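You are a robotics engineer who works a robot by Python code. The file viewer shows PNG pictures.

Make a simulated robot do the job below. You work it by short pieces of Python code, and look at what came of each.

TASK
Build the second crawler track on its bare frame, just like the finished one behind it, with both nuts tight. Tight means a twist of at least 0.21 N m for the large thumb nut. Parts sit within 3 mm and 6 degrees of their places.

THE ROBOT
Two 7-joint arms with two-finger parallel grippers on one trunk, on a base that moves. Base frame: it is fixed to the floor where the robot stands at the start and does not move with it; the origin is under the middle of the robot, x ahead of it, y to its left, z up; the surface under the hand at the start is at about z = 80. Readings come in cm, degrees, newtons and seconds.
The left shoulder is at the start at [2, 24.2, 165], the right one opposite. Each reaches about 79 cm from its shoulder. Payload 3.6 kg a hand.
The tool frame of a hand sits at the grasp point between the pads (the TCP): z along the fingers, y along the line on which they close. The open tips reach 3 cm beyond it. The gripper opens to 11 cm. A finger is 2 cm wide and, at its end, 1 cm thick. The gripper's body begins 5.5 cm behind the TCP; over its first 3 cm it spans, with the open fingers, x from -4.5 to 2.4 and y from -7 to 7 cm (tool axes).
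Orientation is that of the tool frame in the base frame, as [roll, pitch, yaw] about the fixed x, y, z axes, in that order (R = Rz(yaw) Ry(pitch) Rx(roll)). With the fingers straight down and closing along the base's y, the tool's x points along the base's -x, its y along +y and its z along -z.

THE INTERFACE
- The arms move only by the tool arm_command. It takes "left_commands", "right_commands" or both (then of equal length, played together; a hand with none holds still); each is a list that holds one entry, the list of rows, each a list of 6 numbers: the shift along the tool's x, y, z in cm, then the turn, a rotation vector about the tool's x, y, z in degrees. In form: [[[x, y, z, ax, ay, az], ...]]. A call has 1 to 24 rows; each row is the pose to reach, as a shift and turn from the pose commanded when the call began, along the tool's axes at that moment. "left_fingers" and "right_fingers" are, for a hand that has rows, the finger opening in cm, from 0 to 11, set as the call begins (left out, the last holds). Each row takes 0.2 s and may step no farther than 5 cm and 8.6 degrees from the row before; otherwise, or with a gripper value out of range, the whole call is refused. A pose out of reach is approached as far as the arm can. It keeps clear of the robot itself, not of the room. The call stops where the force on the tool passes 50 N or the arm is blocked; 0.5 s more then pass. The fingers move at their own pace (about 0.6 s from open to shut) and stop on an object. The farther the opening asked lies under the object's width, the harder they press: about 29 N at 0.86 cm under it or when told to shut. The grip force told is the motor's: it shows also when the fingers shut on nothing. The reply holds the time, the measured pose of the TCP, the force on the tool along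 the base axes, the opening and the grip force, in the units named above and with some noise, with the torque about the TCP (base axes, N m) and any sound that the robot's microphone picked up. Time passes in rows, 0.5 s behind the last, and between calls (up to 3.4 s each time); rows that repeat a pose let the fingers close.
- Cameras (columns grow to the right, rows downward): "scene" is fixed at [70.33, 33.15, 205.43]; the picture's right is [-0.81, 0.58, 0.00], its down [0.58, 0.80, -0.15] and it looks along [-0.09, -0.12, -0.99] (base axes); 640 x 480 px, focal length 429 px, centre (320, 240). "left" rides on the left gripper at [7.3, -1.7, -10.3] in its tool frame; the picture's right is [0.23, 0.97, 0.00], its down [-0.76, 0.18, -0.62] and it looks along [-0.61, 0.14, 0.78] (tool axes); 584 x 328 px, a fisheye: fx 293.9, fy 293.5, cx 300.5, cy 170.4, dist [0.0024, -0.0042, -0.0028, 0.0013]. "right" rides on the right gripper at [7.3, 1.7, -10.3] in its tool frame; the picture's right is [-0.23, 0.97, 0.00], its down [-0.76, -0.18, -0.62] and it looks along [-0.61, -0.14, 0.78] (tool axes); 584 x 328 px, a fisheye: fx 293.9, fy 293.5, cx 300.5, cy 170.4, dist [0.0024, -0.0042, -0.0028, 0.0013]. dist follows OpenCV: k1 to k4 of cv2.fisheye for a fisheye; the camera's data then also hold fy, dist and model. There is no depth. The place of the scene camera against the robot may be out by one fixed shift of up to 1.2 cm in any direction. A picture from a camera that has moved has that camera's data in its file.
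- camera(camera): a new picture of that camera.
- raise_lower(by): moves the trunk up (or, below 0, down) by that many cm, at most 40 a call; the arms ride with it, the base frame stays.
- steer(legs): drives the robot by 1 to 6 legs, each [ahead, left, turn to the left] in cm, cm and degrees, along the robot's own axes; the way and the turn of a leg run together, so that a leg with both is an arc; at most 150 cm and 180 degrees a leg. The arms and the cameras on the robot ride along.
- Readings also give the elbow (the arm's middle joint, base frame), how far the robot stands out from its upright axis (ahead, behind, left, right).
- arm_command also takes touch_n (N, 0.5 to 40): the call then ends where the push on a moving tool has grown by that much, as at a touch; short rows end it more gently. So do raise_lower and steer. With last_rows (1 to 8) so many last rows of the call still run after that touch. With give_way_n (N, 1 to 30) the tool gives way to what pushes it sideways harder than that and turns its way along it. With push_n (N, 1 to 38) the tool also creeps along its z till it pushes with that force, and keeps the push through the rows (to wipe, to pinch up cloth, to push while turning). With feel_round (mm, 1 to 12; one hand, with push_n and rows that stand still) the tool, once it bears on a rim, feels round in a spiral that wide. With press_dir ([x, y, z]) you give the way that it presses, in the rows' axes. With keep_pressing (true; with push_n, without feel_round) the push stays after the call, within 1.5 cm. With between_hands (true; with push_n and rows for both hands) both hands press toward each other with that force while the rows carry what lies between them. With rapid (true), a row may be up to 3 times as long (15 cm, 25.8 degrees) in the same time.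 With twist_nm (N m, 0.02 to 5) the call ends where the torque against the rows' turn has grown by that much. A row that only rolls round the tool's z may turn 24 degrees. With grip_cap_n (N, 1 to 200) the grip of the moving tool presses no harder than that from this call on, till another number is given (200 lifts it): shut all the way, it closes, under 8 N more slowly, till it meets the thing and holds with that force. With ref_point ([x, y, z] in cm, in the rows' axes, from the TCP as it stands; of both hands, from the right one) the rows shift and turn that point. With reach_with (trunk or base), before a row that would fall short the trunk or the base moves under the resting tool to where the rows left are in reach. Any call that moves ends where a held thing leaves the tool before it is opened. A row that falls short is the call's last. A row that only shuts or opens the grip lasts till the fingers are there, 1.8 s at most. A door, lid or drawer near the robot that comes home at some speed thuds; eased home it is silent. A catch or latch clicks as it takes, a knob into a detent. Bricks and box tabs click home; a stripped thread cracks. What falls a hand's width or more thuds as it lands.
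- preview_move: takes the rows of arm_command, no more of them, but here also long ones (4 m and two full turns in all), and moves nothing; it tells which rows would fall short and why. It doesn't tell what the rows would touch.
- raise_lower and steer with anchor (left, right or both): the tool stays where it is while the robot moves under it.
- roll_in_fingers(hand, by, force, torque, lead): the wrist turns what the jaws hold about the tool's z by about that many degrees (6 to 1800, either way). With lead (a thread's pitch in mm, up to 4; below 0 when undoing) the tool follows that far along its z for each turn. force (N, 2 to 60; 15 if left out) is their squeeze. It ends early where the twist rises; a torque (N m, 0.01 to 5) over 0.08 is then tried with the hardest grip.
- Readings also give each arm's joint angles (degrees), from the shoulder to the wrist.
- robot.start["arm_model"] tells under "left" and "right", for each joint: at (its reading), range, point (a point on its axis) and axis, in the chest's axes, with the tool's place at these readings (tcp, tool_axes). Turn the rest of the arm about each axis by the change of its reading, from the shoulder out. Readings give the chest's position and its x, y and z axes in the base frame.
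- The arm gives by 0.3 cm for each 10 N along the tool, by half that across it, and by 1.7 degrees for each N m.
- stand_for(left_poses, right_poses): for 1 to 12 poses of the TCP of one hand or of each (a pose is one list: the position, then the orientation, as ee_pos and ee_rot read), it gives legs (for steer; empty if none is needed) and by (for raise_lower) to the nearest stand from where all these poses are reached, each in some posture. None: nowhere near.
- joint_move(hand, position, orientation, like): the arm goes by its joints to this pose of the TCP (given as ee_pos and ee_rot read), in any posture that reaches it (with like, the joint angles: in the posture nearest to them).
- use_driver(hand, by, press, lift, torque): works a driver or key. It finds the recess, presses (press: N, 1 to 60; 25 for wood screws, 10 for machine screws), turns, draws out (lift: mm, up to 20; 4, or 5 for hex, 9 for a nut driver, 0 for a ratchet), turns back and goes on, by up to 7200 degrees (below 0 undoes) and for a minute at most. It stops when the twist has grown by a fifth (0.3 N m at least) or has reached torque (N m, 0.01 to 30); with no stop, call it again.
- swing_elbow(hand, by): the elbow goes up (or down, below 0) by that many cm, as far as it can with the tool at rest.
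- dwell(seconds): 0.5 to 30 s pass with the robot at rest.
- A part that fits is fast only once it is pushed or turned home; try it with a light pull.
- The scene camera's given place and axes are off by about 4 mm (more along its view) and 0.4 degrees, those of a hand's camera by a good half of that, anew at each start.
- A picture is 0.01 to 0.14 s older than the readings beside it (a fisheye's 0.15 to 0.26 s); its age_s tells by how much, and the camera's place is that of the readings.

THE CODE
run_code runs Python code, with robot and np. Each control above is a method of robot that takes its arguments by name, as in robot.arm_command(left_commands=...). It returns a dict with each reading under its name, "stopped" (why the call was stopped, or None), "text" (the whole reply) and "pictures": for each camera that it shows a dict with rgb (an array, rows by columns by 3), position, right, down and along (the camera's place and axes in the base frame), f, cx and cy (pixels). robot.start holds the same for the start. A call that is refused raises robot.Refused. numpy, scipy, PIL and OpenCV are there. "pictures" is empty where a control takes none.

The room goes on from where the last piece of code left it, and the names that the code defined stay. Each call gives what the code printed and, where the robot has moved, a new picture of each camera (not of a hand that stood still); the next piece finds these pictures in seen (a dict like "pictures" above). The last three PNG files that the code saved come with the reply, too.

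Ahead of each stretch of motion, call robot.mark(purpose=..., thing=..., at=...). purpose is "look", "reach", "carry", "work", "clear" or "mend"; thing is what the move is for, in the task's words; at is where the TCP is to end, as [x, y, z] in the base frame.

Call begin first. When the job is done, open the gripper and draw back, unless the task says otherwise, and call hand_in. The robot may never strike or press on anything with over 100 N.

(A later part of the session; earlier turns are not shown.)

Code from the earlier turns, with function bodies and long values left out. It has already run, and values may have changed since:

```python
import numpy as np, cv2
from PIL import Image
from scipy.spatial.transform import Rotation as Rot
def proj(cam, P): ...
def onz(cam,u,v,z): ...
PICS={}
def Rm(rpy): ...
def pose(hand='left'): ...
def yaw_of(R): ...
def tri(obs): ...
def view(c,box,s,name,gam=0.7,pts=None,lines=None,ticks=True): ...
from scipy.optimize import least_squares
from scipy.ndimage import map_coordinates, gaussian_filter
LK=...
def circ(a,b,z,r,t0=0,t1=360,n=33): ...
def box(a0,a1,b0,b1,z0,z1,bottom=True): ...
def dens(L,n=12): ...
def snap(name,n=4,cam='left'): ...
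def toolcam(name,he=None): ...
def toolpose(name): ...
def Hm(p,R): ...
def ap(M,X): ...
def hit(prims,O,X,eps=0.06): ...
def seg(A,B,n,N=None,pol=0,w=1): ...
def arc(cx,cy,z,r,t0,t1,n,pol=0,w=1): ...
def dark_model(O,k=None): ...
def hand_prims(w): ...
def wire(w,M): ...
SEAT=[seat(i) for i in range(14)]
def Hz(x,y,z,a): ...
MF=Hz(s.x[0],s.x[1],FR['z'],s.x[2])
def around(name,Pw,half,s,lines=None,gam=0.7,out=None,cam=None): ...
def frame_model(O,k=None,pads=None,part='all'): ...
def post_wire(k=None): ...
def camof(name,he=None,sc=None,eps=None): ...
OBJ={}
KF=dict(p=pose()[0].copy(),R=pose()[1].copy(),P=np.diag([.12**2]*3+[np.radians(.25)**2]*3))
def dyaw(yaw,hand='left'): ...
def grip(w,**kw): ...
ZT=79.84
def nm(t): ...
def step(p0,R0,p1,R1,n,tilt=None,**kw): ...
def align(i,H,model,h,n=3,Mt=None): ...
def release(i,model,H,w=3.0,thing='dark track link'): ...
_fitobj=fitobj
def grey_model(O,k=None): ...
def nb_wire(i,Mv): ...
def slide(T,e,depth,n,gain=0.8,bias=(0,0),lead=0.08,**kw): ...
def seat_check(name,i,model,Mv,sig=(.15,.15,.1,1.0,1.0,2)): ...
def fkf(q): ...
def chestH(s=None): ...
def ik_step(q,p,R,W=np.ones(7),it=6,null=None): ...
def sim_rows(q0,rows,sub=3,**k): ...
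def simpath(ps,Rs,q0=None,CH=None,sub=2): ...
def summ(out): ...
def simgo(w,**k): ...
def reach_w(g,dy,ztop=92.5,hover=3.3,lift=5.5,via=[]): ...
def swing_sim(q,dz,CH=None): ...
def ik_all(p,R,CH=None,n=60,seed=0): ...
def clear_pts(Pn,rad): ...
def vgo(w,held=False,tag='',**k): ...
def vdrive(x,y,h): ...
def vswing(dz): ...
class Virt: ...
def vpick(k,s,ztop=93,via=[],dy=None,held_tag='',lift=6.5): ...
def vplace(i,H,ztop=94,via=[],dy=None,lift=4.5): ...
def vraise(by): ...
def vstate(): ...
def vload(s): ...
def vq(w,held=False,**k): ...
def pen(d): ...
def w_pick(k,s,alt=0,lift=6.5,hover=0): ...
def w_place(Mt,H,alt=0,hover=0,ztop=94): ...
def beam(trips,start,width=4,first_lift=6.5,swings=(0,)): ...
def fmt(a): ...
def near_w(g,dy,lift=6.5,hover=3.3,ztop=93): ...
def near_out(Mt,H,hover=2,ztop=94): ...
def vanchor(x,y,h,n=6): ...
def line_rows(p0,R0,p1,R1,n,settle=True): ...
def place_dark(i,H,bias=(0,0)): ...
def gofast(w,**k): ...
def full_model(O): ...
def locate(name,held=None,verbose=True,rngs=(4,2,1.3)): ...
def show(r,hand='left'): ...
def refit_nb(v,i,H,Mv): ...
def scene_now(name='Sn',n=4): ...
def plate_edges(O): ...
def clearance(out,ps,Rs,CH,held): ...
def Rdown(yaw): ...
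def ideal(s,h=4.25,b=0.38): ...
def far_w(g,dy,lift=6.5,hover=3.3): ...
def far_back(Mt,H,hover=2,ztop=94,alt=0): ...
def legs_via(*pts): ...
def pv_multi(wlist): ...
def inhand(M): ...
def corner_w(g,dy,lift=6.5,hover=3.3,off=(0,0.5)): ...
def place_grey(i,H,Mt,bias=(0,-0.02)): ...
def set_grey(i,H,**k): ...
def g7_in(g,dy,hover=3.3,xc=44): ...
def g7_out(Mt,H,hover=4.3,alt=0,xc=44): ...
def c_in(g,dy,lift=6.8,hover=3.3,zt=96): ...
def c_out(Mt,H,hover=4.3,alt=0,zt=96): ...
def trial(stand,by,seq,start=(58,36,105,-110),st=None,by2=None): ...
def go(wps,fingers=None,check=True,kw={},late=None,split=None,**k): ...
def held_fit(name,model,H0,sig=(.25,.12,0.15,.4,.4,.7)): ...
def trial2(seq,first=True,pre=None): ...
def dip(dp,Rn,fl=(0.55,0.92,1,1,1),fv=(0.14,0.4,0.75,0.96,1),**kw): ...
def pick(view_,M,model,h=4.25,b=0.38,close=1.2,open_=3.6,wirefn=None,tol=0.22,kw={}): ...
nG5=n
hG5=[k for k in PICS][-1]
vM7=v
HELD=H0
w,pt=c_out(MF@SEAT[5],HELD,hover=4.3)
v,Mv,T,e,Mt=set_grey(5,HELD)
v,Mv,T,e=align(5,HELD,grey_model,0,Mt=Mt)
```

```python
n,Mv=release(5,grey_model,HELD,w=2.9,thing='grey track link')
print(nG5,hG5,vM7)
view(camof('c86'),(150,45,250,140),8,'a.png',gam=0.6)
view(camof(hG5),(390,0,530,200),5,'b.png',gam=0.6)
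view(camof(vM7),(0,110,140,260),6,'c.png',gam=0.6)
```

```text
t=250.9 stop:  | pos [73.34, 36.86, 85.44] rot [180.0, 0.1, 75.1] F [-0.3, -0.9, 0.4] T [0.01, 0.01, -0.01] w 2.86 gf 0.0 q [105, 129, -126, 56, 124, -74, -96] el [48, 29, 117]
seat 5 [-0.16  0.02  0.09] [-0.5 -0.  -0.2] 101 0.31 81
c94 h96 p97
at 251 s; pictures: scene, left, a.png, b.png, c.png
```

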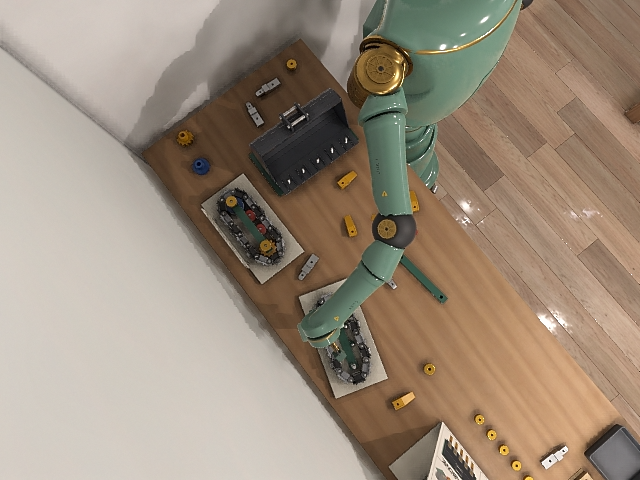

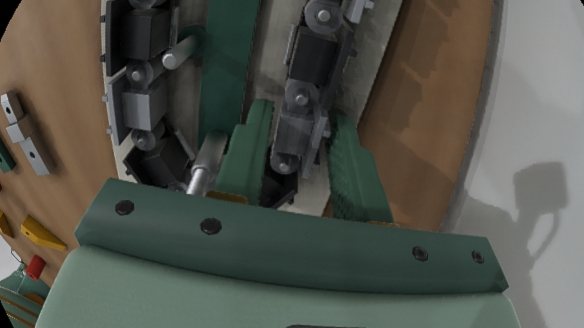

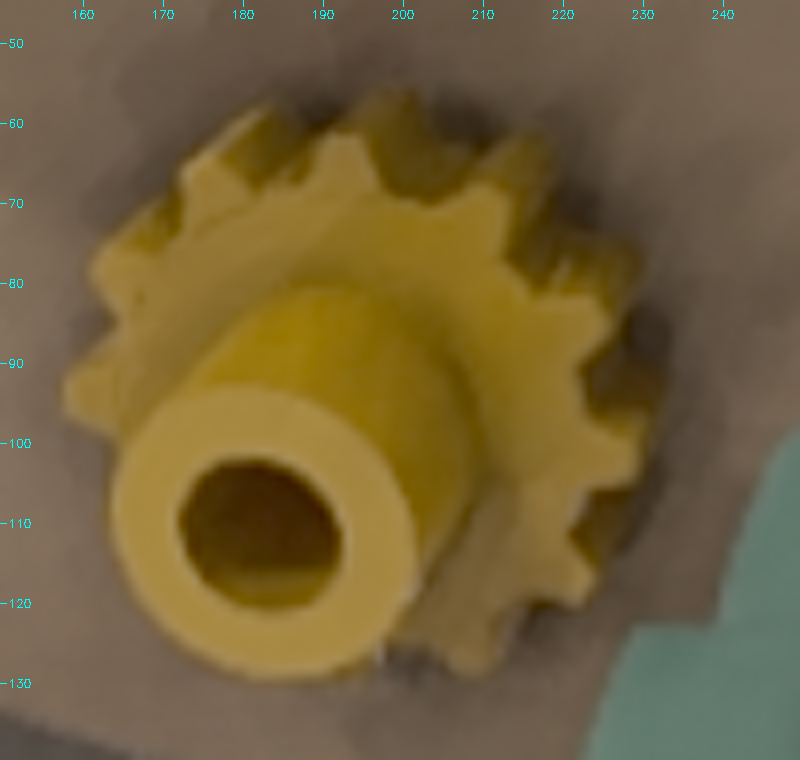

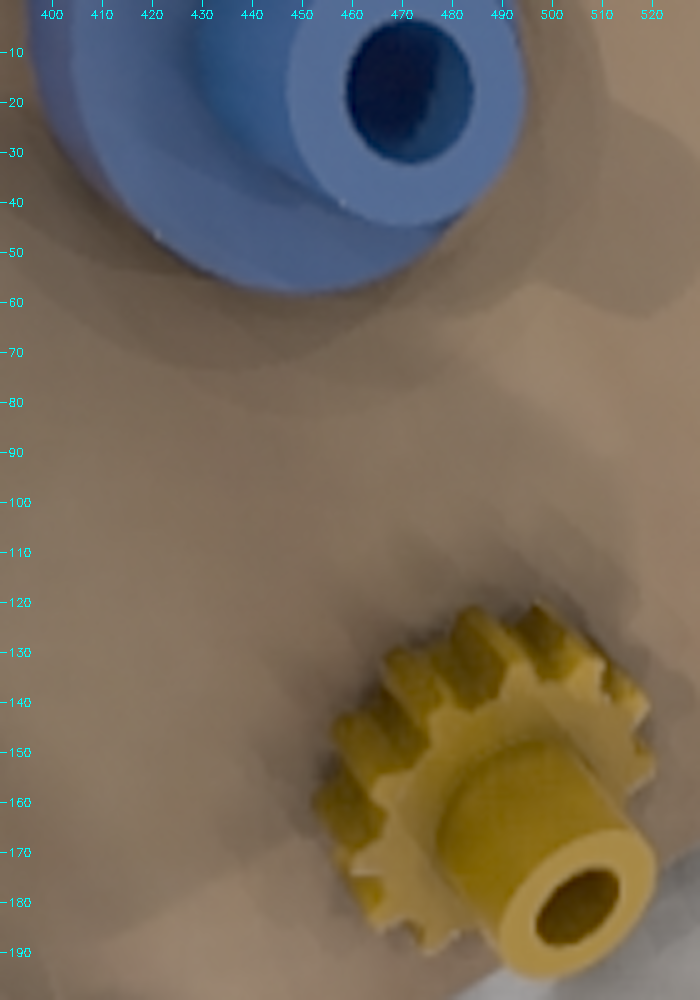

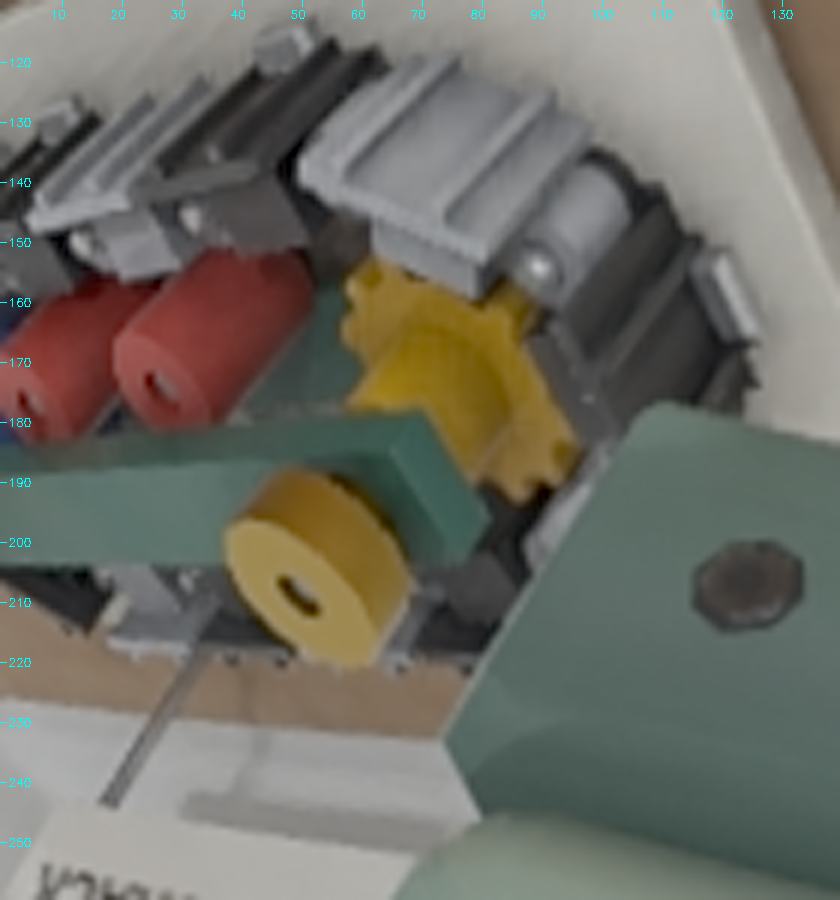

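```python
def rgbimg(name):
    c=PICS[name]
    if 'lrgb' not in c: c['lrgb']=[gaussian_filter(255*(np.clip(np.asarray(c['rgb'],float)[...,k],0,255)/255)**0.7,0.5) for k in range(3)]
    return c['lrgb']
def measure_rgb(cam,img,X,E,rng=3,thr=4):
    uv=proj(cam,X); e=proj(cam,X+0.01*E)-uv; e/=np.linalg.norm(e,axis=1)[:,None]+1e-12; n=np.stack([-e[:,1],e[:,0]],1)
    ts=np.arange(-rng-0.5,rng+0.51,0.25); S=uv[:,None]+ts[None,:,None]*n[:,None]
    I=np.stack([map_coordinates(g,[S[...,1],S[...,0]],order=1,mode='nearest') for g in img],-1)
    G=np.sqrt(((I[:,4:]-I[:,:-4])**2).mean(-1)); G=gaussian_filter(G,(0,1)); tt=ts[2:-2]
    k=G.argmax(1); ok=(k>0)&(k<len(tt)-1); k=np.clip(k,1,len(tt)-2); i=np.arange(len(k))
    a,b,c_=G[i,k-1],G[i,k],G[i,k+1]; off=tt[k]+0.25*0.5*(a-c_)/np.minimum(a-2*b+c_,-1e-6); H,W=img[0].shape
    ok&=(b>thr)&(uv[:,0]>2)&(uv[:,0]<W-3)&(uv[:,1]>2)&(uv[:,1]<H-3)
    return uv+off[:,None]*n,n,ok,b
def fitp(names,model,Ms,P0,free,sigP=0.3,sigM=(.5,.5,.05,.2,.2,.01),rngs=(5,3,2,1.5),thr=3,frame='world',others=(),verbose=True):
    """model(O,P)->(prims,edges); one pose per picture, shared sizes"""
    cams={n:(camof(n) if frame=='world' else toolcam(n)) for n in names}; N=len(names); sigM=np.array(sigM,float)
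    if np.shape(Ms)==(4,4): Ms=[Ms]*N
    def un(x):
        P=dict(P0); P.update({k:P0[k]+v for k,v in zip(free,x[6*N:])})
        return [Ms[i]@Hm(x[6*i:6*i+3],Rot.from_rotvec(np.radians(x[6*i+3:6*i+6])).as_matrix()) for i in range(N)],P
    x=np.zeros(6*N+len(free)); sg=np.r_[np.tile(sigM,N),np.broadcast_to(sigP,len(free))]
    for rg in rngs:
        MM,P=un(x); data=[]
        for n,M in zip(names,MM):
            c=cams[n]; O=ap(np.linalg.inv(M),c['position']); pr,E=model(O,P); X=np.array([e[0] for e in E]); T=np.array([e[1] for e in E]); w=np.array([e[4] for e in E],float)
            vis=~hit(pr,O,X); Xw=ap(M,X)
            if PICS[n].get('model')=='fisheye':
                Hi=np.linalg.inv(Hm(*toolpose(n))) if frame=='world' else np.eye(4); vis&=~hit(hand_prims(PICS[n]['w']),ap(Hi,c['position']),ap(Hi,Xw),eps=0.2)
            for Mo,mo in others:
                Hi=np.linalg.inv(Mo); Oo=ap(Hi,c['position']); vis&=~hit(mo(Oo)[0],Oo,ap(Hi,Xw))
            m,nn,ok,st=measure_rgb(c,rgbimg(n),Xw,T@M[:3,:3].T,rng=rg,thr=thr); ok&=vis
            data.append((c,O,ok,m[ok],nn[ok],w[ok]*np.minimum(1,st[ok]/(4*thr))**0.5,vis.sum()))
        sc=max(0.35,rg/4)
        def err(x):
            MM,P=un(x); return [((proj(c,ap(M,np.array([e[0] for e in model(O,P)[1]])[ok]))-m)*nn).sum(1) for (c,O,ok,m,nn,w,_),M in zip(data,MM)]
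        def res(x):
            v=np.concatenate(err(x))/sc; w=np.concatenate([d[5] for d in data]); return np.r_[w*np.sign(v)*np.sqrt(np.log1p(v*v))*0.7,x/sg]
        x=least_squares(res,x,max_nfev=25).x
    MM,P=un(x); es=err(x); info=[dict(n=len(e),nvis=int(d[6]),med=round(float(np.median(np.abs(e))),2) if len(e) else 9,inl=int((np.abs(e)<0.6).sum())) for e,d in zip(es,data)]
    if verbose:
        for n,M,i in zip(names,MM,info): print(' ',n,M[:3,3].round(2),i)
        if free: print(' ',{k:round(P[k],3) for k in free})
    return MM,P,info
def sil2(cx,cy,r,z0,z1,O,n,w=1):
    d=O[:2]-[cx,cy]; L=max(np.linalg.norm(d),r*1.001); a=np.arctan2(d[1],d[0]); h=np.arccos(r/L); o=[]
    for t in (a+h,a-h):
        N=[np.cos(t),np.sin(t),0]; o+=seg([cx+r*N[0],cy+r*N[1],z0],[cx+r*N[0],cy+r*N[1],z1],n,N,0,w if L>1.5*r else 0)
    return o
def idler_model(O,P=None):
    P=P or PI; pr=[('cyl',0,0,P['R'],0,P['hd']),('cyl',0,0,P['r'],0,P['h'])]
    E=arc(0,0,P['h'],P['r'],0,360,28)+arc(0,0,P['h'],P['b'],0,360,20)+arc(0,0,P['hd'],P['R'],0,360,44)+arc(0,0,0,P['R'],0,360,44,w=0.6)+arc(0,0,P['hd'],P['r'],0,360,24,w=0.6)+sil2(0,0,P['r'],P['hd'],P['h'],O,5)
    return pr,E
def idler_wire(P=None):
    P=P or PI; return [(circ(0,0,P['h'],P['r']),(0,255,0)),(circ(0,0,P['h'],P['b']),(255,0,0)),(circ(0,0,P['hd'],P['R']),(0,255,0)),(circ(0,0,0,P['R']),(255,255,0)),(circ(0,0,P['hd'],P['r']),(255,255,0))]
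def teeth(P,z):
    o=[]
    for k in range(12):
        Rz=Rm([0,0,30*k]); o+=[Rz@np.array(v) for v in ([P['Rr'],-P['wr'],z],[P['R'],-P['wt'],z],[P['R'],P['wt'],z],[P['Rr'],P['wr'],z])]
    return np.array(o+[o[0]])
def sprocket_model(O,P=None):
    P=P or PS; pr=[('cyl',0,0,P['Rr']-0.05,0,P['hd']),('cyl',0,0,P['r'],0,P['h'])]
    E=arc(0,0,P['h'],P['r'],0,360,28)+arc(0,0,P['h'],P['b'],0,360,20)+arc(0,0,P['hd'],P['r'],0,360,24,w=0.6)+sil2(0,0,P['r'],P['hd'],P['h'],O,5)
    t=teeth(P,P['hd'])
    for a,b in zip(t[:-1],t[1:]): E+=seg(a,b,1,None,0,0.8)
    t=teeth(P,0)
    for k in range(12): E+=seg(t[4*k+1],t[4*k+2],1,None,0,0.6 if (t[4*k+1][:2]/P['R'])@(O[:2]/np.linalg.norm(O[:2]))>0.5 else 0)
    return pr,E
def sprocket_wire(P=None):
    P=P or PS; return [(circ(0,0,P['h'],P['r']),(0,255,0)),(circ(0,0,P['h'],P['b']),(255,0,0)),(teeth(P,P['hd']),(0,255,0)),(teeth(P,0),(0,255,255)),(circ(0,0,P['hd'],P['r']),(255,0,255))]
print(tri([(camof('c86'),(182,111)),(camof(hG5),(505,181))]))
c=camof('c86')
for z in (83.6,84,84.4): print(z,onz(c,182,111,z).round(2),np.linalg.norm(onz(c,163.3,108,z)-onz(c,201.7,114,z)).round(2),onz(camof(hG5),471.3,18,z).round(2))
print(onz(c,199,56,ZT),onz(c,192.5,61.5,ZT+1.5),onz(c,229.5,101,ZT+1.5),onz(c,157.5,94,ZT+1.5))
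```

```text
(array([ 74.93, -32.64,  82.86]), [[-2.1, 1.2], [0.5, -2.3]])
83.6 [ 75.22 -32.03  83.6 ] 2.35 [ 75.5  -21.89  83.6 ]
84 [ 75.31 -31.78  84.  ] 2.28 [ 75.32 -21.72  84.  ]
84.4 [ 75.4  -31.52  84.4 ] 2.22 [ 75.15 -21.54  84.4 ]
[ 74.53688843 -30.07438549  79.84      ] [ 74.57117865 -29.9445521   81.34      ] [ 77.50952065 -31.63711632  81.34      ] [ 72.78096535 -32.86816129  81.34      ]
at 251 s; pictures: none, as the robot has not moved
```

```python
PS=dict(h=3.6,r=1.2,b=0.62,hd=1.4,R=2.5,Rr=2.05,wt=0.13,wr=0.3); PI=dict(h=3.6,r=1.2,b=0.62,hd=1.4,R=2.5)
names=['c86','h88',hG5,nG5]
M0=Hz(75.2,-32.25,ZT,np.degrees(np.arctan2(-29.94+32.25,74.57-75.2)))
best=[]
for n_ in names:
    b=None
    for dx,dy_ in ((0,0),(.3,0),(-.3,0),(0,.3),(0,-.3),(-.3,-.3),(-.3,.3),(-.6,0)):
        MM,P,inf=fitp([n_],sprocket_model,Hm([dx,dy_,0],np.eye(3))@M0,PS,[],sigM=(.5,.5,.12,.2,.2,5),rngs=(4,2),verbose=False)
        if b is None or inf[0]['inl']>b[0]: b=(inf[0]['inl'],MM[0])
    best.append(b[1])
MM,PS,inf=fitp(names,sprocket_model,best,PS,list(PS),sigM=(.3,.3,.12,.2,.2,5),rngs=(3,2,1.5,1.2)); MSs=MM
print([round(np.degrees(np.arctan2(M[1,0],M[0,0])),1) for M in MM])
ims=[around(n_,M[:3,3]+[0,0,2],50,5,lines=wire(sprocket_wire(),M)) for n_,M in zip(names,MM)]
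Image.fromarray(np.vstack([np.hstack(ims[:2]),np.hstack(ims[2:])])).save('a.png')
names=[hG5,nG5]
MM,PI,inf=fitp(names,idler_model,Hz(75.45,-21.9,ZT,0),PI,list(PI),sigM=(.5,.5,.12,.2,.2,.01),rngs=(6,4,2,1.5,1.2)); MIs=MM
ims=[around(n_,M[:3,3]+[0,0,2],60,4,lines=wire(idler_wire(),M)) for n_,M in zip(names,MM)]
Image.fromarray(np.hstack(ims)).save('b.png')
```

```text
c86 [ 75.16 -32.27  79.73] {'n': 105, 'nvis': 119, 'med': 0.13, 'inl': 95}
  h88 [ 74.93 -32.29  79.71] {'n': 101, 'nvis': 116, 'med': 0.13, 'inl': 99}
  h96 [ 74.73 -32.29  79.72] {'n': 101, 'nvis': 117, 'med': 0.14, 'inl': 96}
  c94 [ 74.8  -32.26  79.68] {'n': 102, 'nvis': 117, 'med': 0.15, 'inl': 95}
  {'h': np.float64(3.546), 'r': np.float64(1.19), 'b': np.float64(0.629), 'hd': np.float64(1.661), 'R': np.float64(2.427), 'Rr': np.float64(2.021), 'wt': np.float64(0.156), 'wr': np.float64(0.315)}
[np.float64(103.6), np.float64(103.8), np.float64(103.8), np.float64(103.5)]
  h96 [ 75.69 -22.08  79.88] {'n': 73, 'nvis': 127, 'med': 0.12, 'inl': 72}
  c94 [ 75.78 -22.12  79.81] {'n': 57, 'nvis': 132, 'med': 0.1, 'inl': 55}
  {'h': np.float64(3.317), 'r': np.float64(1.196), 'b': np.float64(0.642), 'hd': np.float64(1.4), 'R': np.float64(2.438)}
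at 251 s; pictures: a.png, b.png
```

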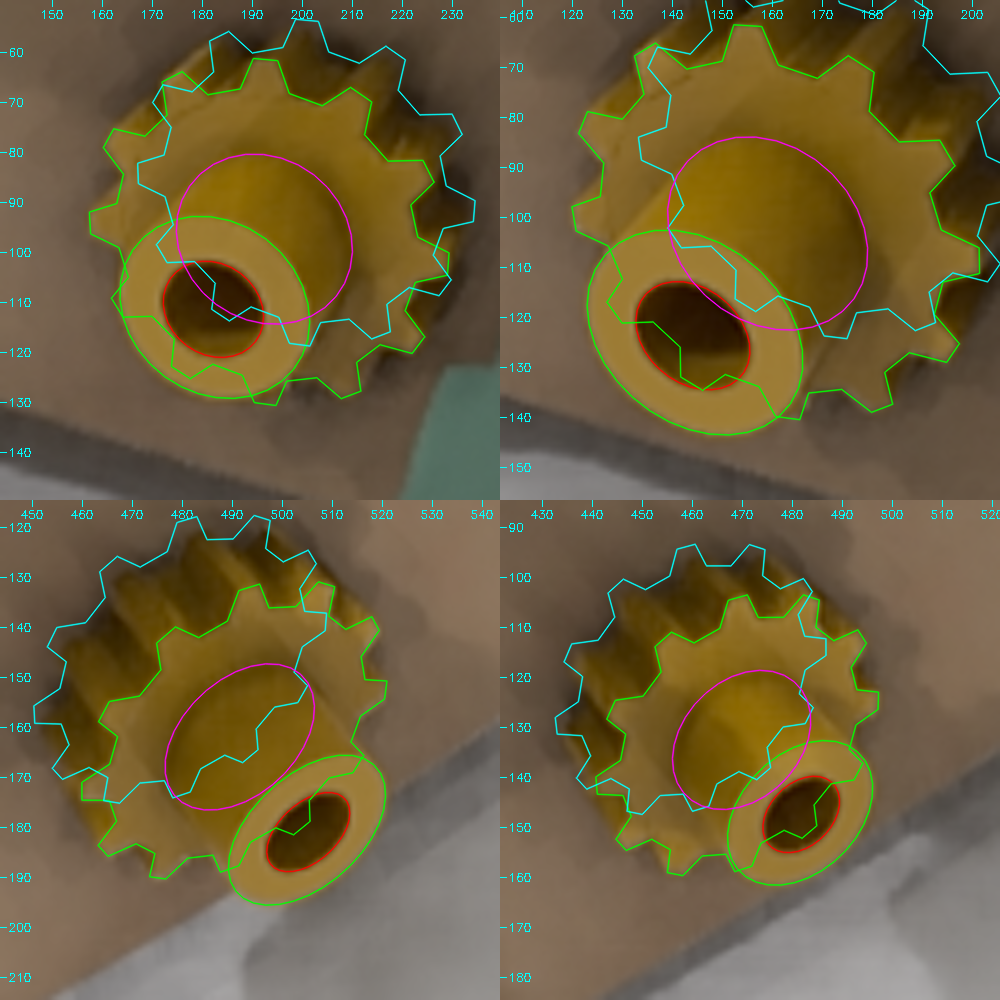

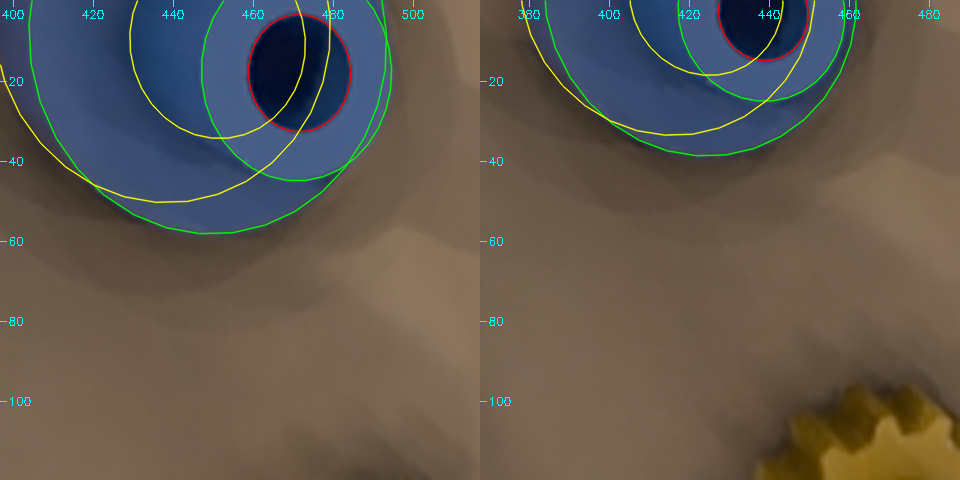

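```python
for k in ('h','hd'): PS[k]=PS[k]-0.24
PS={k:float(v) for k,v in PS.items()}; PI={k:float(v) for k,v in PI.items()}
def ideal_track(O):
    pr,E=frame_model(O,pads=[]); 
    for j in range(14):
        Mo=SEAT[j]; mo=grey_model if j%2 else dark_model; Ol=ap(np.linalg.inv(Mo),O); R=Mo[:3,:3]
        E+=[(R@x+Mo[:3,3],R@t,R@n,p,w*0.6) for x,t,n,p,w in mo(Ol)[1][::2]]
    return pr,E
def top_prims(O): return [('box',-9.6,9.6,-1.2,1.2,4,5),('cyl',-8,0,1.7,5,6.4),('cyl',8,0,1.7,5,6.4),('cyl',-8,0,2.44,.4,1.8),('cyl',8,0,2.44,.4,1.8),('cyl',-8,0,1.2,.4,3.8),('cyl',8,0,1.2,.4,3.8),('cyl',-2.6,1.8,1.25,.4,3.6),('cyl',2.6,1.8,1.25,.4,3.6)],[]
c=camof('S7'); a=onz(c,231,201.3,87.5); b=onz(c,267.5,245.5,87.5); print(a,b,np.linalg.norm(a-b))
m=(a+b)/2; MM0=Hz(m[0],m[1],81.04,np.degrees(np.arctan2(*(b-a)[1::-1]))); MOD={}
for n_ in ('m1','m2',vM7):
    best=None
    for du,dv in ((0,0),(.3,0),(-.3,0),(0,.3),(0,-.3)):
        M=MM0@Hz(du,dv,0,0)
        for rg in ((5,3),(2,1.3)):
            oth=[(M@SEAT[j],grey_model if j%2 else dark_model) for j in range(14)]+[(M,top_prims)]
            M,info=_fitobj(n_,ideal_track,M,sig=(.5,.5,.15,.2,.2,2),others=oth,rngs=rg,thr=6)
        if best is None or info['inl']>best[1]['inl']: best=(M,info)
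    M,info=best; MOD[n_]=M; print(n_,M[:3,3].round(2),np.degrees(np.arctan2(M[1,0],M[0,0])).round(1),info)
```

```text
[74.07213388 -5.42186618 87.5       ] [72.83297865 10.91201853 87.5       ] 16.38082096309415
m1 [73.63  2.36 81.12] 92.5 {'n': 392, 'nvis': 882, 'med': 0.23, 'inl': 340, 'dx': [0.0, 0.01, 0.04, 0.18, -0.14, -0.01]}
m2 [73.72  2.51 81.33] 92.5 {'n': 358, 'nvis': 759, 'med': 0.24, 'inl': 305, 'dx': [0.01, 0.01, 0.04, 0.27, -0.02, -0.06]}
p97 [73.25  3.65 81.64] 92.6 {'n': 155, 'nvis': 407, 'med': 0.33, 'inl': 108, 'dx': [0.19, 0.09, 0.2, 0.06, -0.03, -0.31]}
at 251 s; pictures: none, as the robot has not moved
```

```python
print(LK)
def rev_model(O,P):
    pr=[('cyl',0,0,P['r'],0,P['h'])]
    return pr,arc(0,0,P['h'],P['r'],0,360,32)+arc(0,0,P['h'],P['b'],0,360,16)+arc(0,0,0,P['r'],0,360,32,w=0.7)+sil2(0,0,P['r'],0,P['h'],O,5)
def rev_wire(P): return [(circ(0,0,P['h'],P['r']),(0,255,0)),(circ(0,0,P['h'],P['b']),(255,255,255)),(circ(0,0,0,P['r']),(255,255,0))]
def rot_of(M): return float(np.degrees(np.arctan2(M[1,0],M[0,0])))
L=lambda M:[(M@SEAT[j],grey_model if j%2 else dark_model) for j in range(14)]
barprim=lambda O:([('box',-9.6,9.6,-1.2,1.2,4,5)],[])
PR=dict(r=1.25,h=3.2,b=0.47); PN=dict(r=1.65,h=1.3,b=0.42)
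for n_ in ('m2','m1'):
    Mf=MOD[n_]
    MM,P,inf=fitp([n_],rev_model,Mf@Hz(-2.6,1.8,0.42,0),PR,list(PR),sigM=(.05,.05,.02,.1,.1,.01),others=L(Mf)+[(Mf,barprim)],rngs=(3,2,1.5))
    MM2,P2,inf=fitp([n_],rev_model,Mf@Hz(-8,0,5.0,0),PN,list(PN),sigM=(.05,.05,.3,.1,.1,.01),rngs=(4,2,1.5)); print((np.linalg.inv(Mf)@MM2[0])[:3,3])
    ln=wire(rev_wire(P),MM[0])+wire(rev_wire(P2),MM2[0])+wire(idler_wire(),Mf@Hz(-8,0,.42,0))+wire([(dens(l),(0,255,255)) for l in box(-9.6,9.6,-1.2,1.2,4,5)],Mf)
    view(camof(n_),(260,0,420,190),5,'a.png' if n_=='m2' else 'b.png',gam=0.6,lines=ln)
Mf=MOD[vM7]
for ph in range(0,30,5):
    MM,P,inf=fitp([vM7],sprocket_model,Mf@Hz(8,0,0.42,ph),PS,[],sigM=(.1,.1,.1,.1,.1,3),others=L(Mf)+[(Mf,barprim)],rngs=(2,1.3),verbose=False); print(ph,round(rot_of(np.linalg.inv(Mf)@MM[0]),1),inf,(np.linalg.inv(Mf)@MM[0])[:3,3].round(2))
view(camof(vM7),(0,110,140,260),6,'c.png',gam=0.6,lines=wire(sprocket_wire()[:3],Mf@Hz(8,0,.42,0))+wire([(dens(l),(0,255,255)) for l in box(-9.6,9.6,-1.2,1.2,4,5)],Mf)+wire(rev_wire(PN),Mf@Hz(8,0,5,0))+wire(rev_wire(PR),Mf@Hz(2.6,1.8,.42,0)))
```

```text
{'r0': 0.75, 'h0': 0.5, 'rp': 0.4, 'hp': 2.3, 'ba': 1.0, 'bb': 0.77, 'hb': 2.3, 's0': 0.9, 's1': 1.2, 'sa': 1.75, 'hs': 3.1, 'ga': 0.95, 'gw': 0.13, 'g1': 1.55, 'hg': 3.1, 'er': 0.8, 'eh': 0.4, 'he': 1.6, 'gsa': 1.75, 'ghb': 2.0, 'ghs': 2.4, 'rt': 0.27}
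  m2 [72.07 -0.17 81.76] {'n': 53, 'nvis': 58, 'med': 0.28, 'inl': 48}
  {'r': np.float64(1.269), 'h': np.float64(3.244), 'b': np.float64(0.298)}
  m2 [74.09 -5.5  86.54] {'n': 40, 'nvis': 48, 'med': 0.22, 'inl': 37}
  {'r': np.float64(1.483), 'h': np.float64(1.412), 'b': np.float64(0.441)}
[-8.02128152  0.01280793  5.21161806]
  m1 [71.98 -0.32 81.54] {'n': 56, 'nvis': 58, 'med': 0.16, 'inl': 54}
  {'r': np.float64(1.269), 'h': np.float64(3.35), 'b': np.float64(0.295)}
  m1 [74.   -5.67 86.34] {'n': 54, 'nvis': 74, 'med': 0.19, 'inl': 44}
  {'r': np.float64(1.494), 'h': np.float64(1.399), 'b': np.float64(0.255)}
[-8.02283814  0.00562421  5.25340945]
0 0.7 [{'n': 6, 'nvis': 12, 'med': 0.33, 'inl': 5}] [ 8.01 -0.05  0.44]
5 5.3 [{'n': 5, 'nvis': 11, 'med': 0.28, 'inl': 3}] [7.98 0.04 0.42]
10 9.4 [{'n': 8, 'nvis': 10, 'med': 0.39, 'inl': 4}] [7.99 0.06 0.4 ]
15 14.8 [{'n': 5, 'nvis': 12, 'med': 0.14, 'inl': 4}] [ 7.98 -0.01  0.46]
20 20.7 [{'n': 6, 'nvis': 14, 'med': 0.4, 'inl': 4}] [ 8.01 -0.    0.42]
25 23.9 [{'n': 5, 'nvis': 12, 'med': 0.26, 'inl': 4}] [8.02 0.01 0.39]
at 251 s; pictures: a.png, b.png, c.png
```

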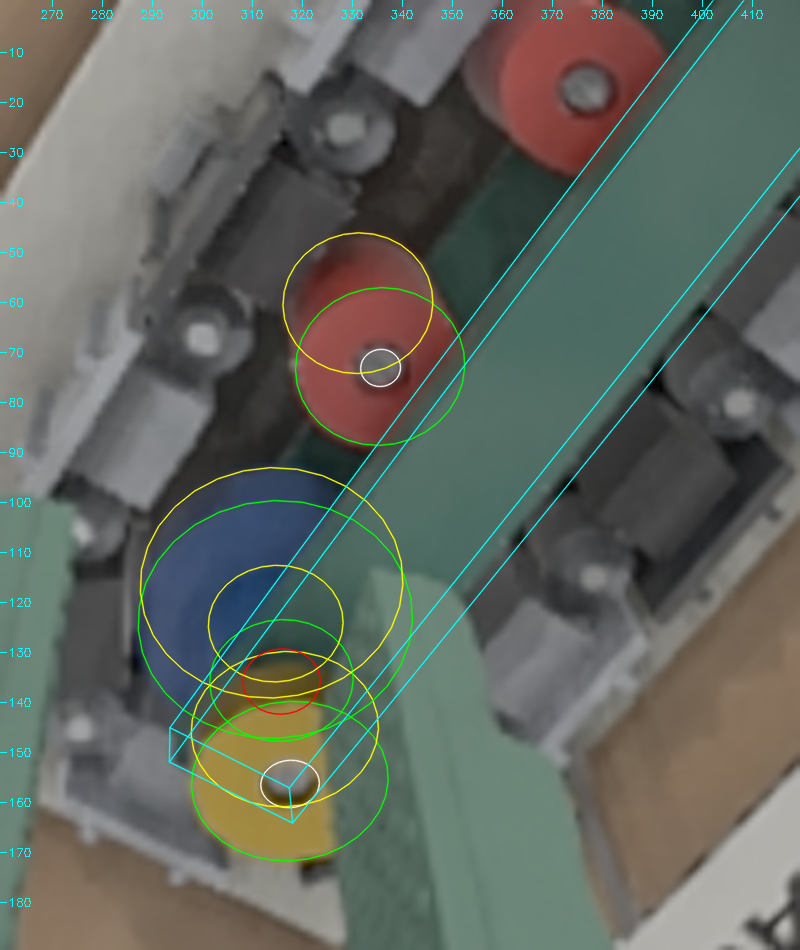

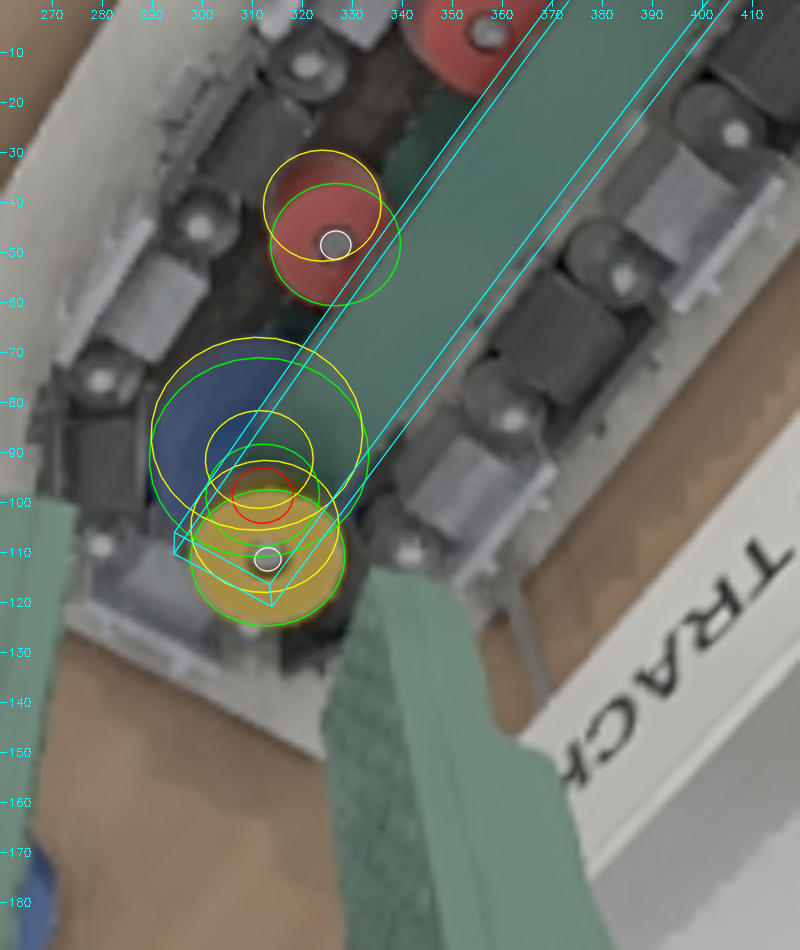

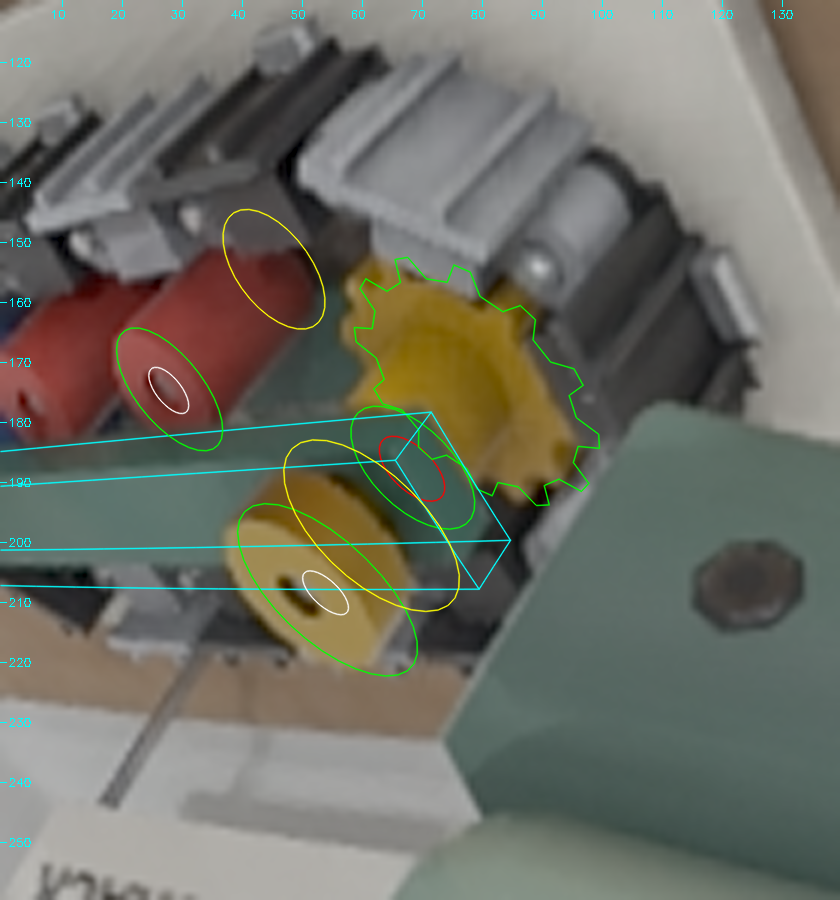

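```python
OBJ['idler']=Hz(75.7,-22.1,ZT,0); OBJ['sprocket']=Hz(74.9,-32.28,ZT,103.7)
AX={-8:Hz(-8,0,0.42,0),8:Hz(8,0,0.42,0)}
def w_out(pt,dy,zh,zt=96.5):
    p=KF['p']; return [[p[0],p[1],p[2]+3.5,0],[p[0]+np.clip((70-p[0])*.25,-2.5,2),p[1]+3,93.5,0],[70,-10,zt,dy*.18],[69.5,15,zt,dy*.75],[pt[0],pt[1]-3,zh+1.3,dy],[pt[0],pt[1],zh,dy]]
for dy1,dy2 in ((0,0),(15,0),(0,30),(-15,0)):
    with Virt():
        g=np.array([75.7,-22.1,ZT+5.0]); a=vq(c_in(g,dy1,hover=0)); pt=(MF@AX[-8])[:3,3]+[0,0,5]
        b=vq(w_out(pt,dy2,pt[2]+7.3),held=True); c=vq([[*pt,0]]); g=np.array([74.9,-32.3,ZT+5.0]); d=vq(c_in(g,dyaw(90),lift=7.5,hover=0))
        print(dy1,dy2); 
        for x in (a,b,c,d): print('   ',fmt(x),{k:v for k,v in x['clk'].items() if v<3})
c=camof('S7')
cands={'model_idler':(231,201.3,87.7),'nut1':(429.6,369,81.24),'nut2':(291.3,63.5,81.24),'row1':(479.5,419.5,81.2),'row2':(491.5,435.5,81.2)}; ims=[]
for k,(u,v,z) in cands.items():
    P_=onz(c,u,v,z); MM,P,inf=fitp(['S7'],rev_model,Hz(P_[0],P_[1],z-1.4,0),dict(r=1.5,h=1.4,b=0.4),['r'],sigM=(.5,.5,.01,.1,.1,.01),rngs=(2,1.5,1.2),verbose=False); print(k,MM[0][:3,3].round(2),P['r'].round(2),inf)
    ims.append(around('S7',MM[0][:3,3]+[0,0,1],12,10,lines=None)); OBJ['s_'+k]=MM[0]
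Image.fromarray(np.hstack(ims)).save('a.png')
```

```text
0 0
    n20 mg9(j2) err0.0 cl4.0 q[58, 66, -67, 76, 104, -88, -9] el[64, 3, 112] dq12 q6 96 {}
    n18 mg6(j2) err0.0 cl3.3 q[83, 141, -112, 81, 128, -73, -89] el[43, 31, 126] dq9 q6 96 {}
    n2 mg8(j2) err0.0 cl4.0 q[94, 137, -124, 75, 122, -66, -92] el[44, 31, 121] dq6 q6 69 {}
    n22 mg7(j2) err0.0 cl1.9 q[60, 44, -52, 56, 95, -101, 8] el[61, -7, 108] dq11 q6 111 {'arm:wallR': 1.9, 'hand:wallR': 2.0}
15 0
    n20 mg10(j2) err0.0 cl4.0 q[56, 65, -63, 76, 103, -89, 7] el[64, 3, 112] dq12 q6 97 {}
    n18 mg6(j2) err0.0 cl3.4 q[82, 140, -113, 81, 129, -71, -75] el[43, 31, 126] dq9 q6 98 {}
    n2 mg9(j2) err0.0 cl4.0 q[92, 136, -124, 75, 123, -64, -78] el[45, 31, 121] dq6 q6 68 {}
    n22 mg7(j2) err0.0 cl1.9 q[60, 44, -52, 56, 94, -101, 8] el[61, -7, 108] dq11 q6 112 {'arm:wallR': 1.9, 'hand:wallR': 2.0}
0 30
    n20 mg9(j2) err0.0 cl4.0 q[58, 66, -67, 76, 104, -88, -9] el[64, 3, 112] dq12 q6 96 {}
    n18 mg7(j2) err0.0 cl3.3 q[81, 140, -113, 81, 130, -70, -61] el[43, 31, 126] dq9 q6 96 {}
    n2 mg9(j2) err0.0 cl4.0 q[91, 136, -125, 75, 124, -63, -64] el[45, 31, 122] dq6 q6 67 {}
    n22 mg7(j2) err0.0 cl1.9 q[61, 44, -53, 56, 95, -100, 8] el[61, -7, 108] dq11 q6 111 {'arm:wallR': 1.9, 'hand:wallR': 2.0}
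-15 0
    n20 mg9(j2) err0.0 cl3.7 q[60, 66, -70, 76, 104, -87, -24] el[64, 3, 113] dq12 q6 95 {}
    n18 mg5(j2) err0.0 cl3.3 q[85, 141, -111, 81, 126, -75, -103] el[43, 31, 125] dq9 q6 96 {}
    n2 mg7(j2) err0.0 cl4.0 q[95, 138, -123, 75, 120, -68, -106] el[44, 31, 120] dq6 q6 71 {}
    n22 mg6(j2) err0.0 cl1.9 q[61, 45, -53, 56, 95, -100, 8] el[61, -7, 108] dq11 q6 111 {'arm:wallR': 1.9, 'hand:wallR': 2.0}
model_idler [74.03 -5.46 86.3 ] 1.55 [{'n': 63, 'nvis': 76, 'med': 0.2, 'inl': 56}]
nut1 [55.94 64.73 79.84] 1.44 [{'n': 69, 'nvis': 75, 'med': 0.19, 'inl': 56}]
nut2 [ 34.47 -33.19  79.84] 1.48 [{'n': 66, 'nvis': 76, 'med': 0.16, 'inl': 62}]
row1 [52.91 83.39 79.8 ] 1.19 [{'n': 72, 'nvis': 76, 'med': 0.18, 'inl': 66}]
row2 [52.73 88.44 79.8 ] 1.19 [{'n': 72, 'nvis': 76, 'med': 0.26, 'inl': 68}]
at 251 s; pictures: a.png
```

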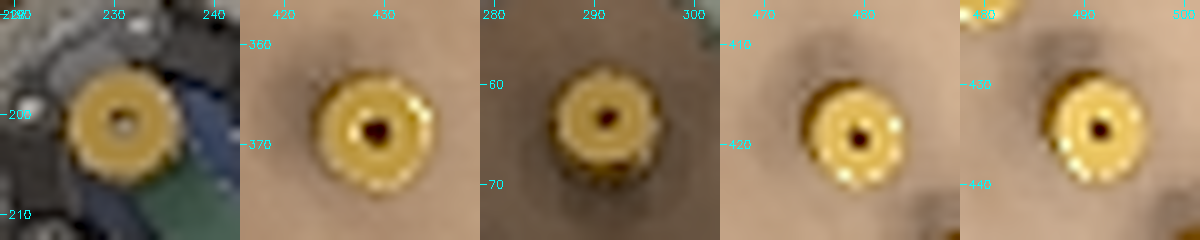

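```python
g=np.array([75.7,-22.1,ZT+5.0]); w=c_in(g,0,hover=3.0)
w[-3][2]=93.5
robot.mark(purpose='reach',thing='blue idler wheel',at=[round(float(a),1) for a in g])
r=go(w)
def bestfit(n,model,M0,P,offs,**k):
    b=None
    for dx,dy_ in offs:
        MM,_,inf=fitp([n],lambda O,P_:model(O,P_),Hm([dx,dy_,0],np.eye(3))@M0,P,[],verbose=False,**k); sc=inf[0]['inl']-10*inf[0]['med']
        if b is None or sc>b[0]: b=(sc,MM[0],inf[0])
    return b[1],b[2]
O5=[(0,0),(.35,0),(-.35,0),(0,.35),(0,-.35)]
n=nm('c'); snap(n,6); M,info=bestfit(n,idler_model,OBJ['idler'],PI,O5,sigM=(.6,.6,.12,.2,.2,.01),rngs=(5,3,1.5)); print(M[:3,3],info); nI=n
view(camof(n),(220,20,400,200),4,'c.png',gam=0.55,lines=wire(idler_wire(),M))
```

```text
t=255.1 stop:  | pos [75.65, -22.12, 87.66] rot [-179.8, 0.1, 75.1] F [0.1, 0.0, 0.7] T [0.01, -0.02, -0.01] w 2.86 gf 0.0 q [62, 68, -68, 79, 107, -91, -6] el [64, 3, 114]
   rows 20 innov [-0.05 -0.02 -0.18 -0.04  0.22  0.21]
[ 75.80662646 -22.11442227  79.56911291] {'n': 111, 'nvis': 127, 'med': 0.24, 'inl': 99}
at 255 s; pictures: scene, left, c.png
```

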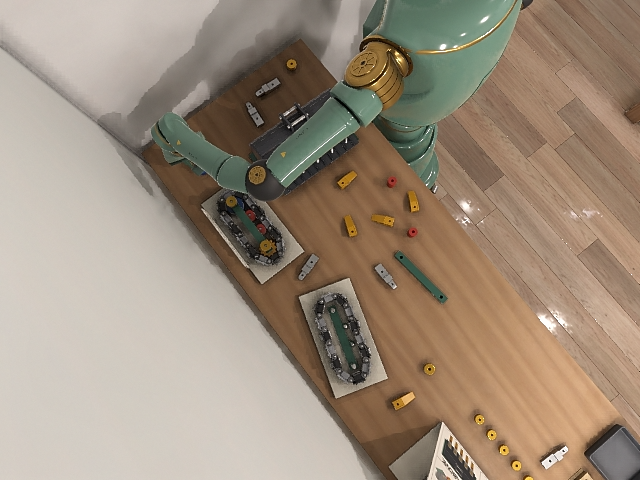

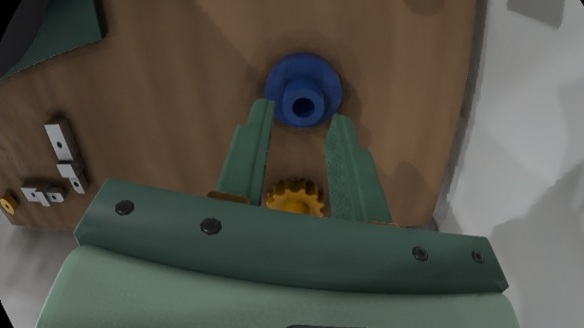

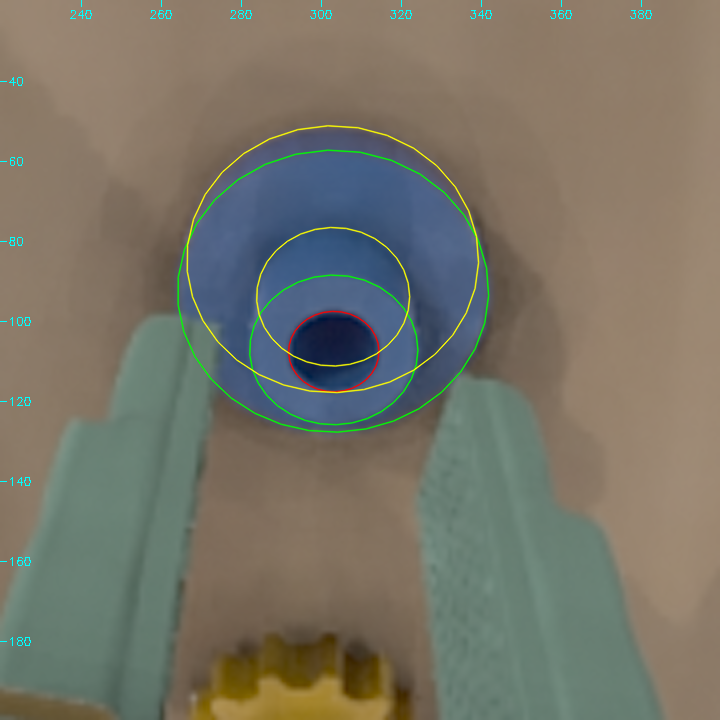

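```python
def upright(h,x=0,y=0):
    M=np.eye(4); M[:3,:3]=np.diag([1,-1,-1.]); M[:3,3]=[x,y,h]; return M
def pick_round(n,M,model,P,wirefn,h,z0,close,open_,dyaw_=0,phase=False,kw={},**dk):
    p0,R0=toolpose(n); dp=np.r_[(M[:3,3]-(p0+0.45*(KF['p']-p0)))[:2],z0+h-KF['p'][2]]
    r=dip(dp,Rdown(yaw_of(KF['R'])+dyaw_),left_fingers=open_,**dk,**kw)
    if r['stopped']: raise RuntimeError('stopped')
    for it in range(2):
        n2=nm('g'); snap(n2); Mz=M.copy(); Mz[2,3]=z0; M2,info=bestfit(n2,model,Mz,P,O5[:1],sigM=(.4,.4,.15,.2,.2,3 if phase else .01),rngs=(5,3,1.5)); H2=np.linalg.inv(Hm(*toolpose(n2)))@M2; print('before closing',H2[:3,3].round(2),info)
        if (abs(H2[0,3])<0.25 and abs(H2[1,3])<0.4) or it: break
        p0,R0=toolpose(n2); d=M2[:3,3]-p0; d[2]=0; step(p0,R0,p0+0.65*d,R0,1)
    r=grip(close); n3=nm('h'); snap(n3,6); H0=H2.copy(); H0[1,3]=0
    H3,info=bestfit(n3,model,H0,P,O5[:3],sigM=(.3,.15,.2,.5,.5,3 if phase else .01),rngs=(4,2,1.3),frame='tool'); print('held',H3[:3,3].round(2),'axis',np.degrees(H3[:2,2]).round(1),info)
    view(toolcam(n3),(230,40,380,190),4,'a.png',gam=0.55,lines=wire(wirefn(P),H3)); return H3,n3
HW,hI=pick_round(n,M,idler_model,PI,idler_wire,4.95,ZT,1.3,3.6)
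```

```text
t=256.4 stop:  | pos [75.83, -22.25, 84.68] rot [-179.8, 0.1, 75.0] F [0.6, -0.8, -0.4] T [-0.02, -0.02, -0.04] w 3.59 gf 0.0 q [59, 66, -68, 76, 104, -87, -9] el [64, 3, 113]
before closing [ 0.12 -0.03  4.94] {'n': 99, 'nvis': 115, 'med': 0.15, 'inl': 96}
t=257.0 stop:  | pos [75.85, -22.26, 84.7] rot [-179.8, 0.1, 75.0] F [0.4, 0.3, 0.1] T [0.0, -0.02, -0.01] w 2.29 gf 28.7 q [59, 66, -68, 76, 104, -87, -9] el [64, 3, 112]
held [0.1  0.03 4.88] axis [-0.2 -0.2] {'n': 83, 'nvis': 101, 'med': 0.12, 'inl': 81}
at 257 s; pictures: scene, left, a.png
```

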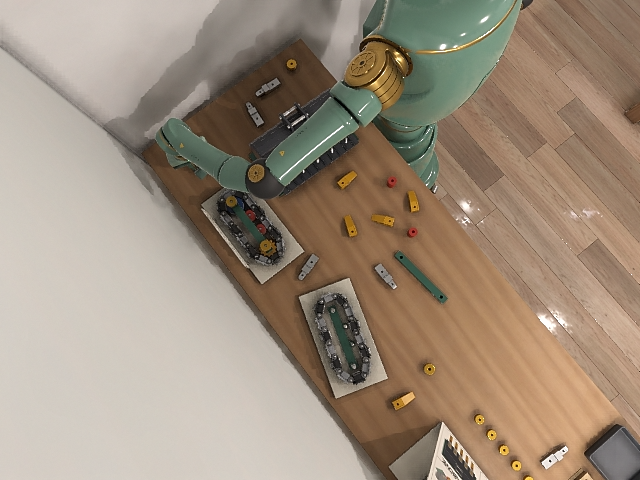

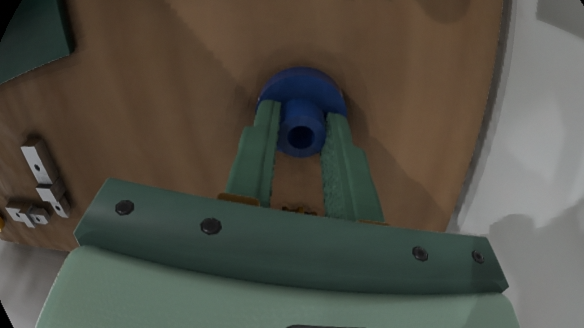

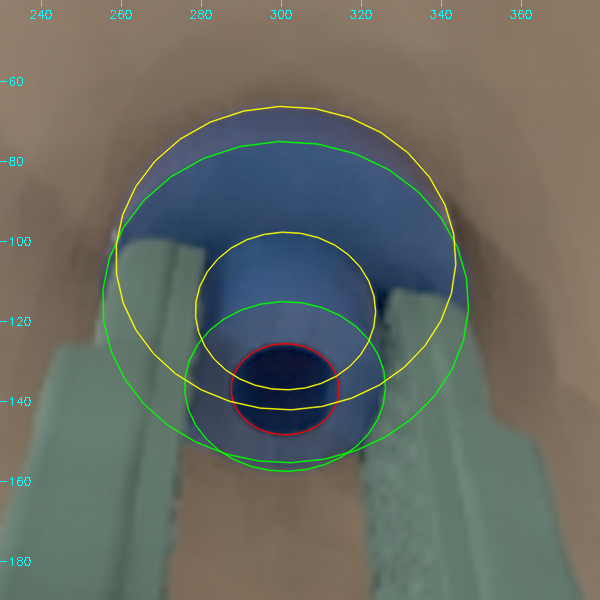

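```python
def tcp_for(T,H):
    """TCP place that puts the held round thing's foot at T, at the present tilt and given yaw"""
    return lambda yaw: T[:3,3]-Rdown(yaw)@H[:3,3]
pt=tcp_for(MF@AX[-8],HW)(75); w=w_out(pt,0,pt[2]+6.9,zt=96); print(np.round(w,1))
robot.mark(purpose='carry',thing='blue idler wheel',at=[round(float(a),1) for a in pt])
r=go(w)
def look_round(model,P,H,Tl,refit=True,phase=False,wirefn=None,box_=(220,0,400,190),sigR=0.5):
    v=nm('p'); snap(v,6); info=None
    if refit: H,info=bestfit(v,model,H,P,O5[:1],sigM=(.15,.1,.1,sigR,sigR,2 if phase else .01),rngs=(3,1.5),frame='tool')
    Mv=locate(v,(H,lambda O:model(O,P))); Mh=Hm(*toolpose(v))@H; D=np.linalg.inv(Mv@Tl)@Mh
    e=(D[:3,3].round(2),np.r_[np.degrees(D[:2,2]),rot_of(D)].round(1)); print('held',H[:3,3].round(2),info,'err',e)
    view(camof(v),box_,4,'b.png',gam=0.55,lines=wire(post_wire()[:12],Mv)+(wire(wirefn(P),Mh) if wirefn else []))
    return v,Mv,Mv@Tl,e,H
v,Mv,T,e,HW=look_round(idler_model,PI,HW,AX[-8])
```

```text
[[ 75.8 -22.1  88.2   0. ]
 [ 74.4 -19.1  93.5   0. ]
 [ 70.  -10.   96.    0. ]
 [ 69.5  15.   96.    0. ]
 [ 68.4  32.6  94.5   0. ]
 [ 68.4  35.6  93.2   0. ]]
t=261.2 stop:  | pos [68.34, 35.61, 93.13] rot [180.0, 0.1, 74.9] F [0.0, -0.6, -1.7] T [-0.01, 0.0, -0.01] w 2.29 gf 29.2 q [87, 142, -112, 81, 124, -76, -87] el [42, 31, 124]
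   rows 19 innov [-0.1  -0.01 -0.11 -0.1   0.03 -0.01]
frame 30 29 [0.12, 0.08, 0.11] | with links 192 161 0.28 [-0.05, 0.01, 0.0]
held [0.11 0.02 4.86] {'n': 84, 'nvis': 101, 'med': 0.16, 'inl': 78} err (array([-0.15, -0.02,  6.69]), array([ -0.3,   0.1, -75. ]))
at 261 s; pictures: scene, left, b.png
```

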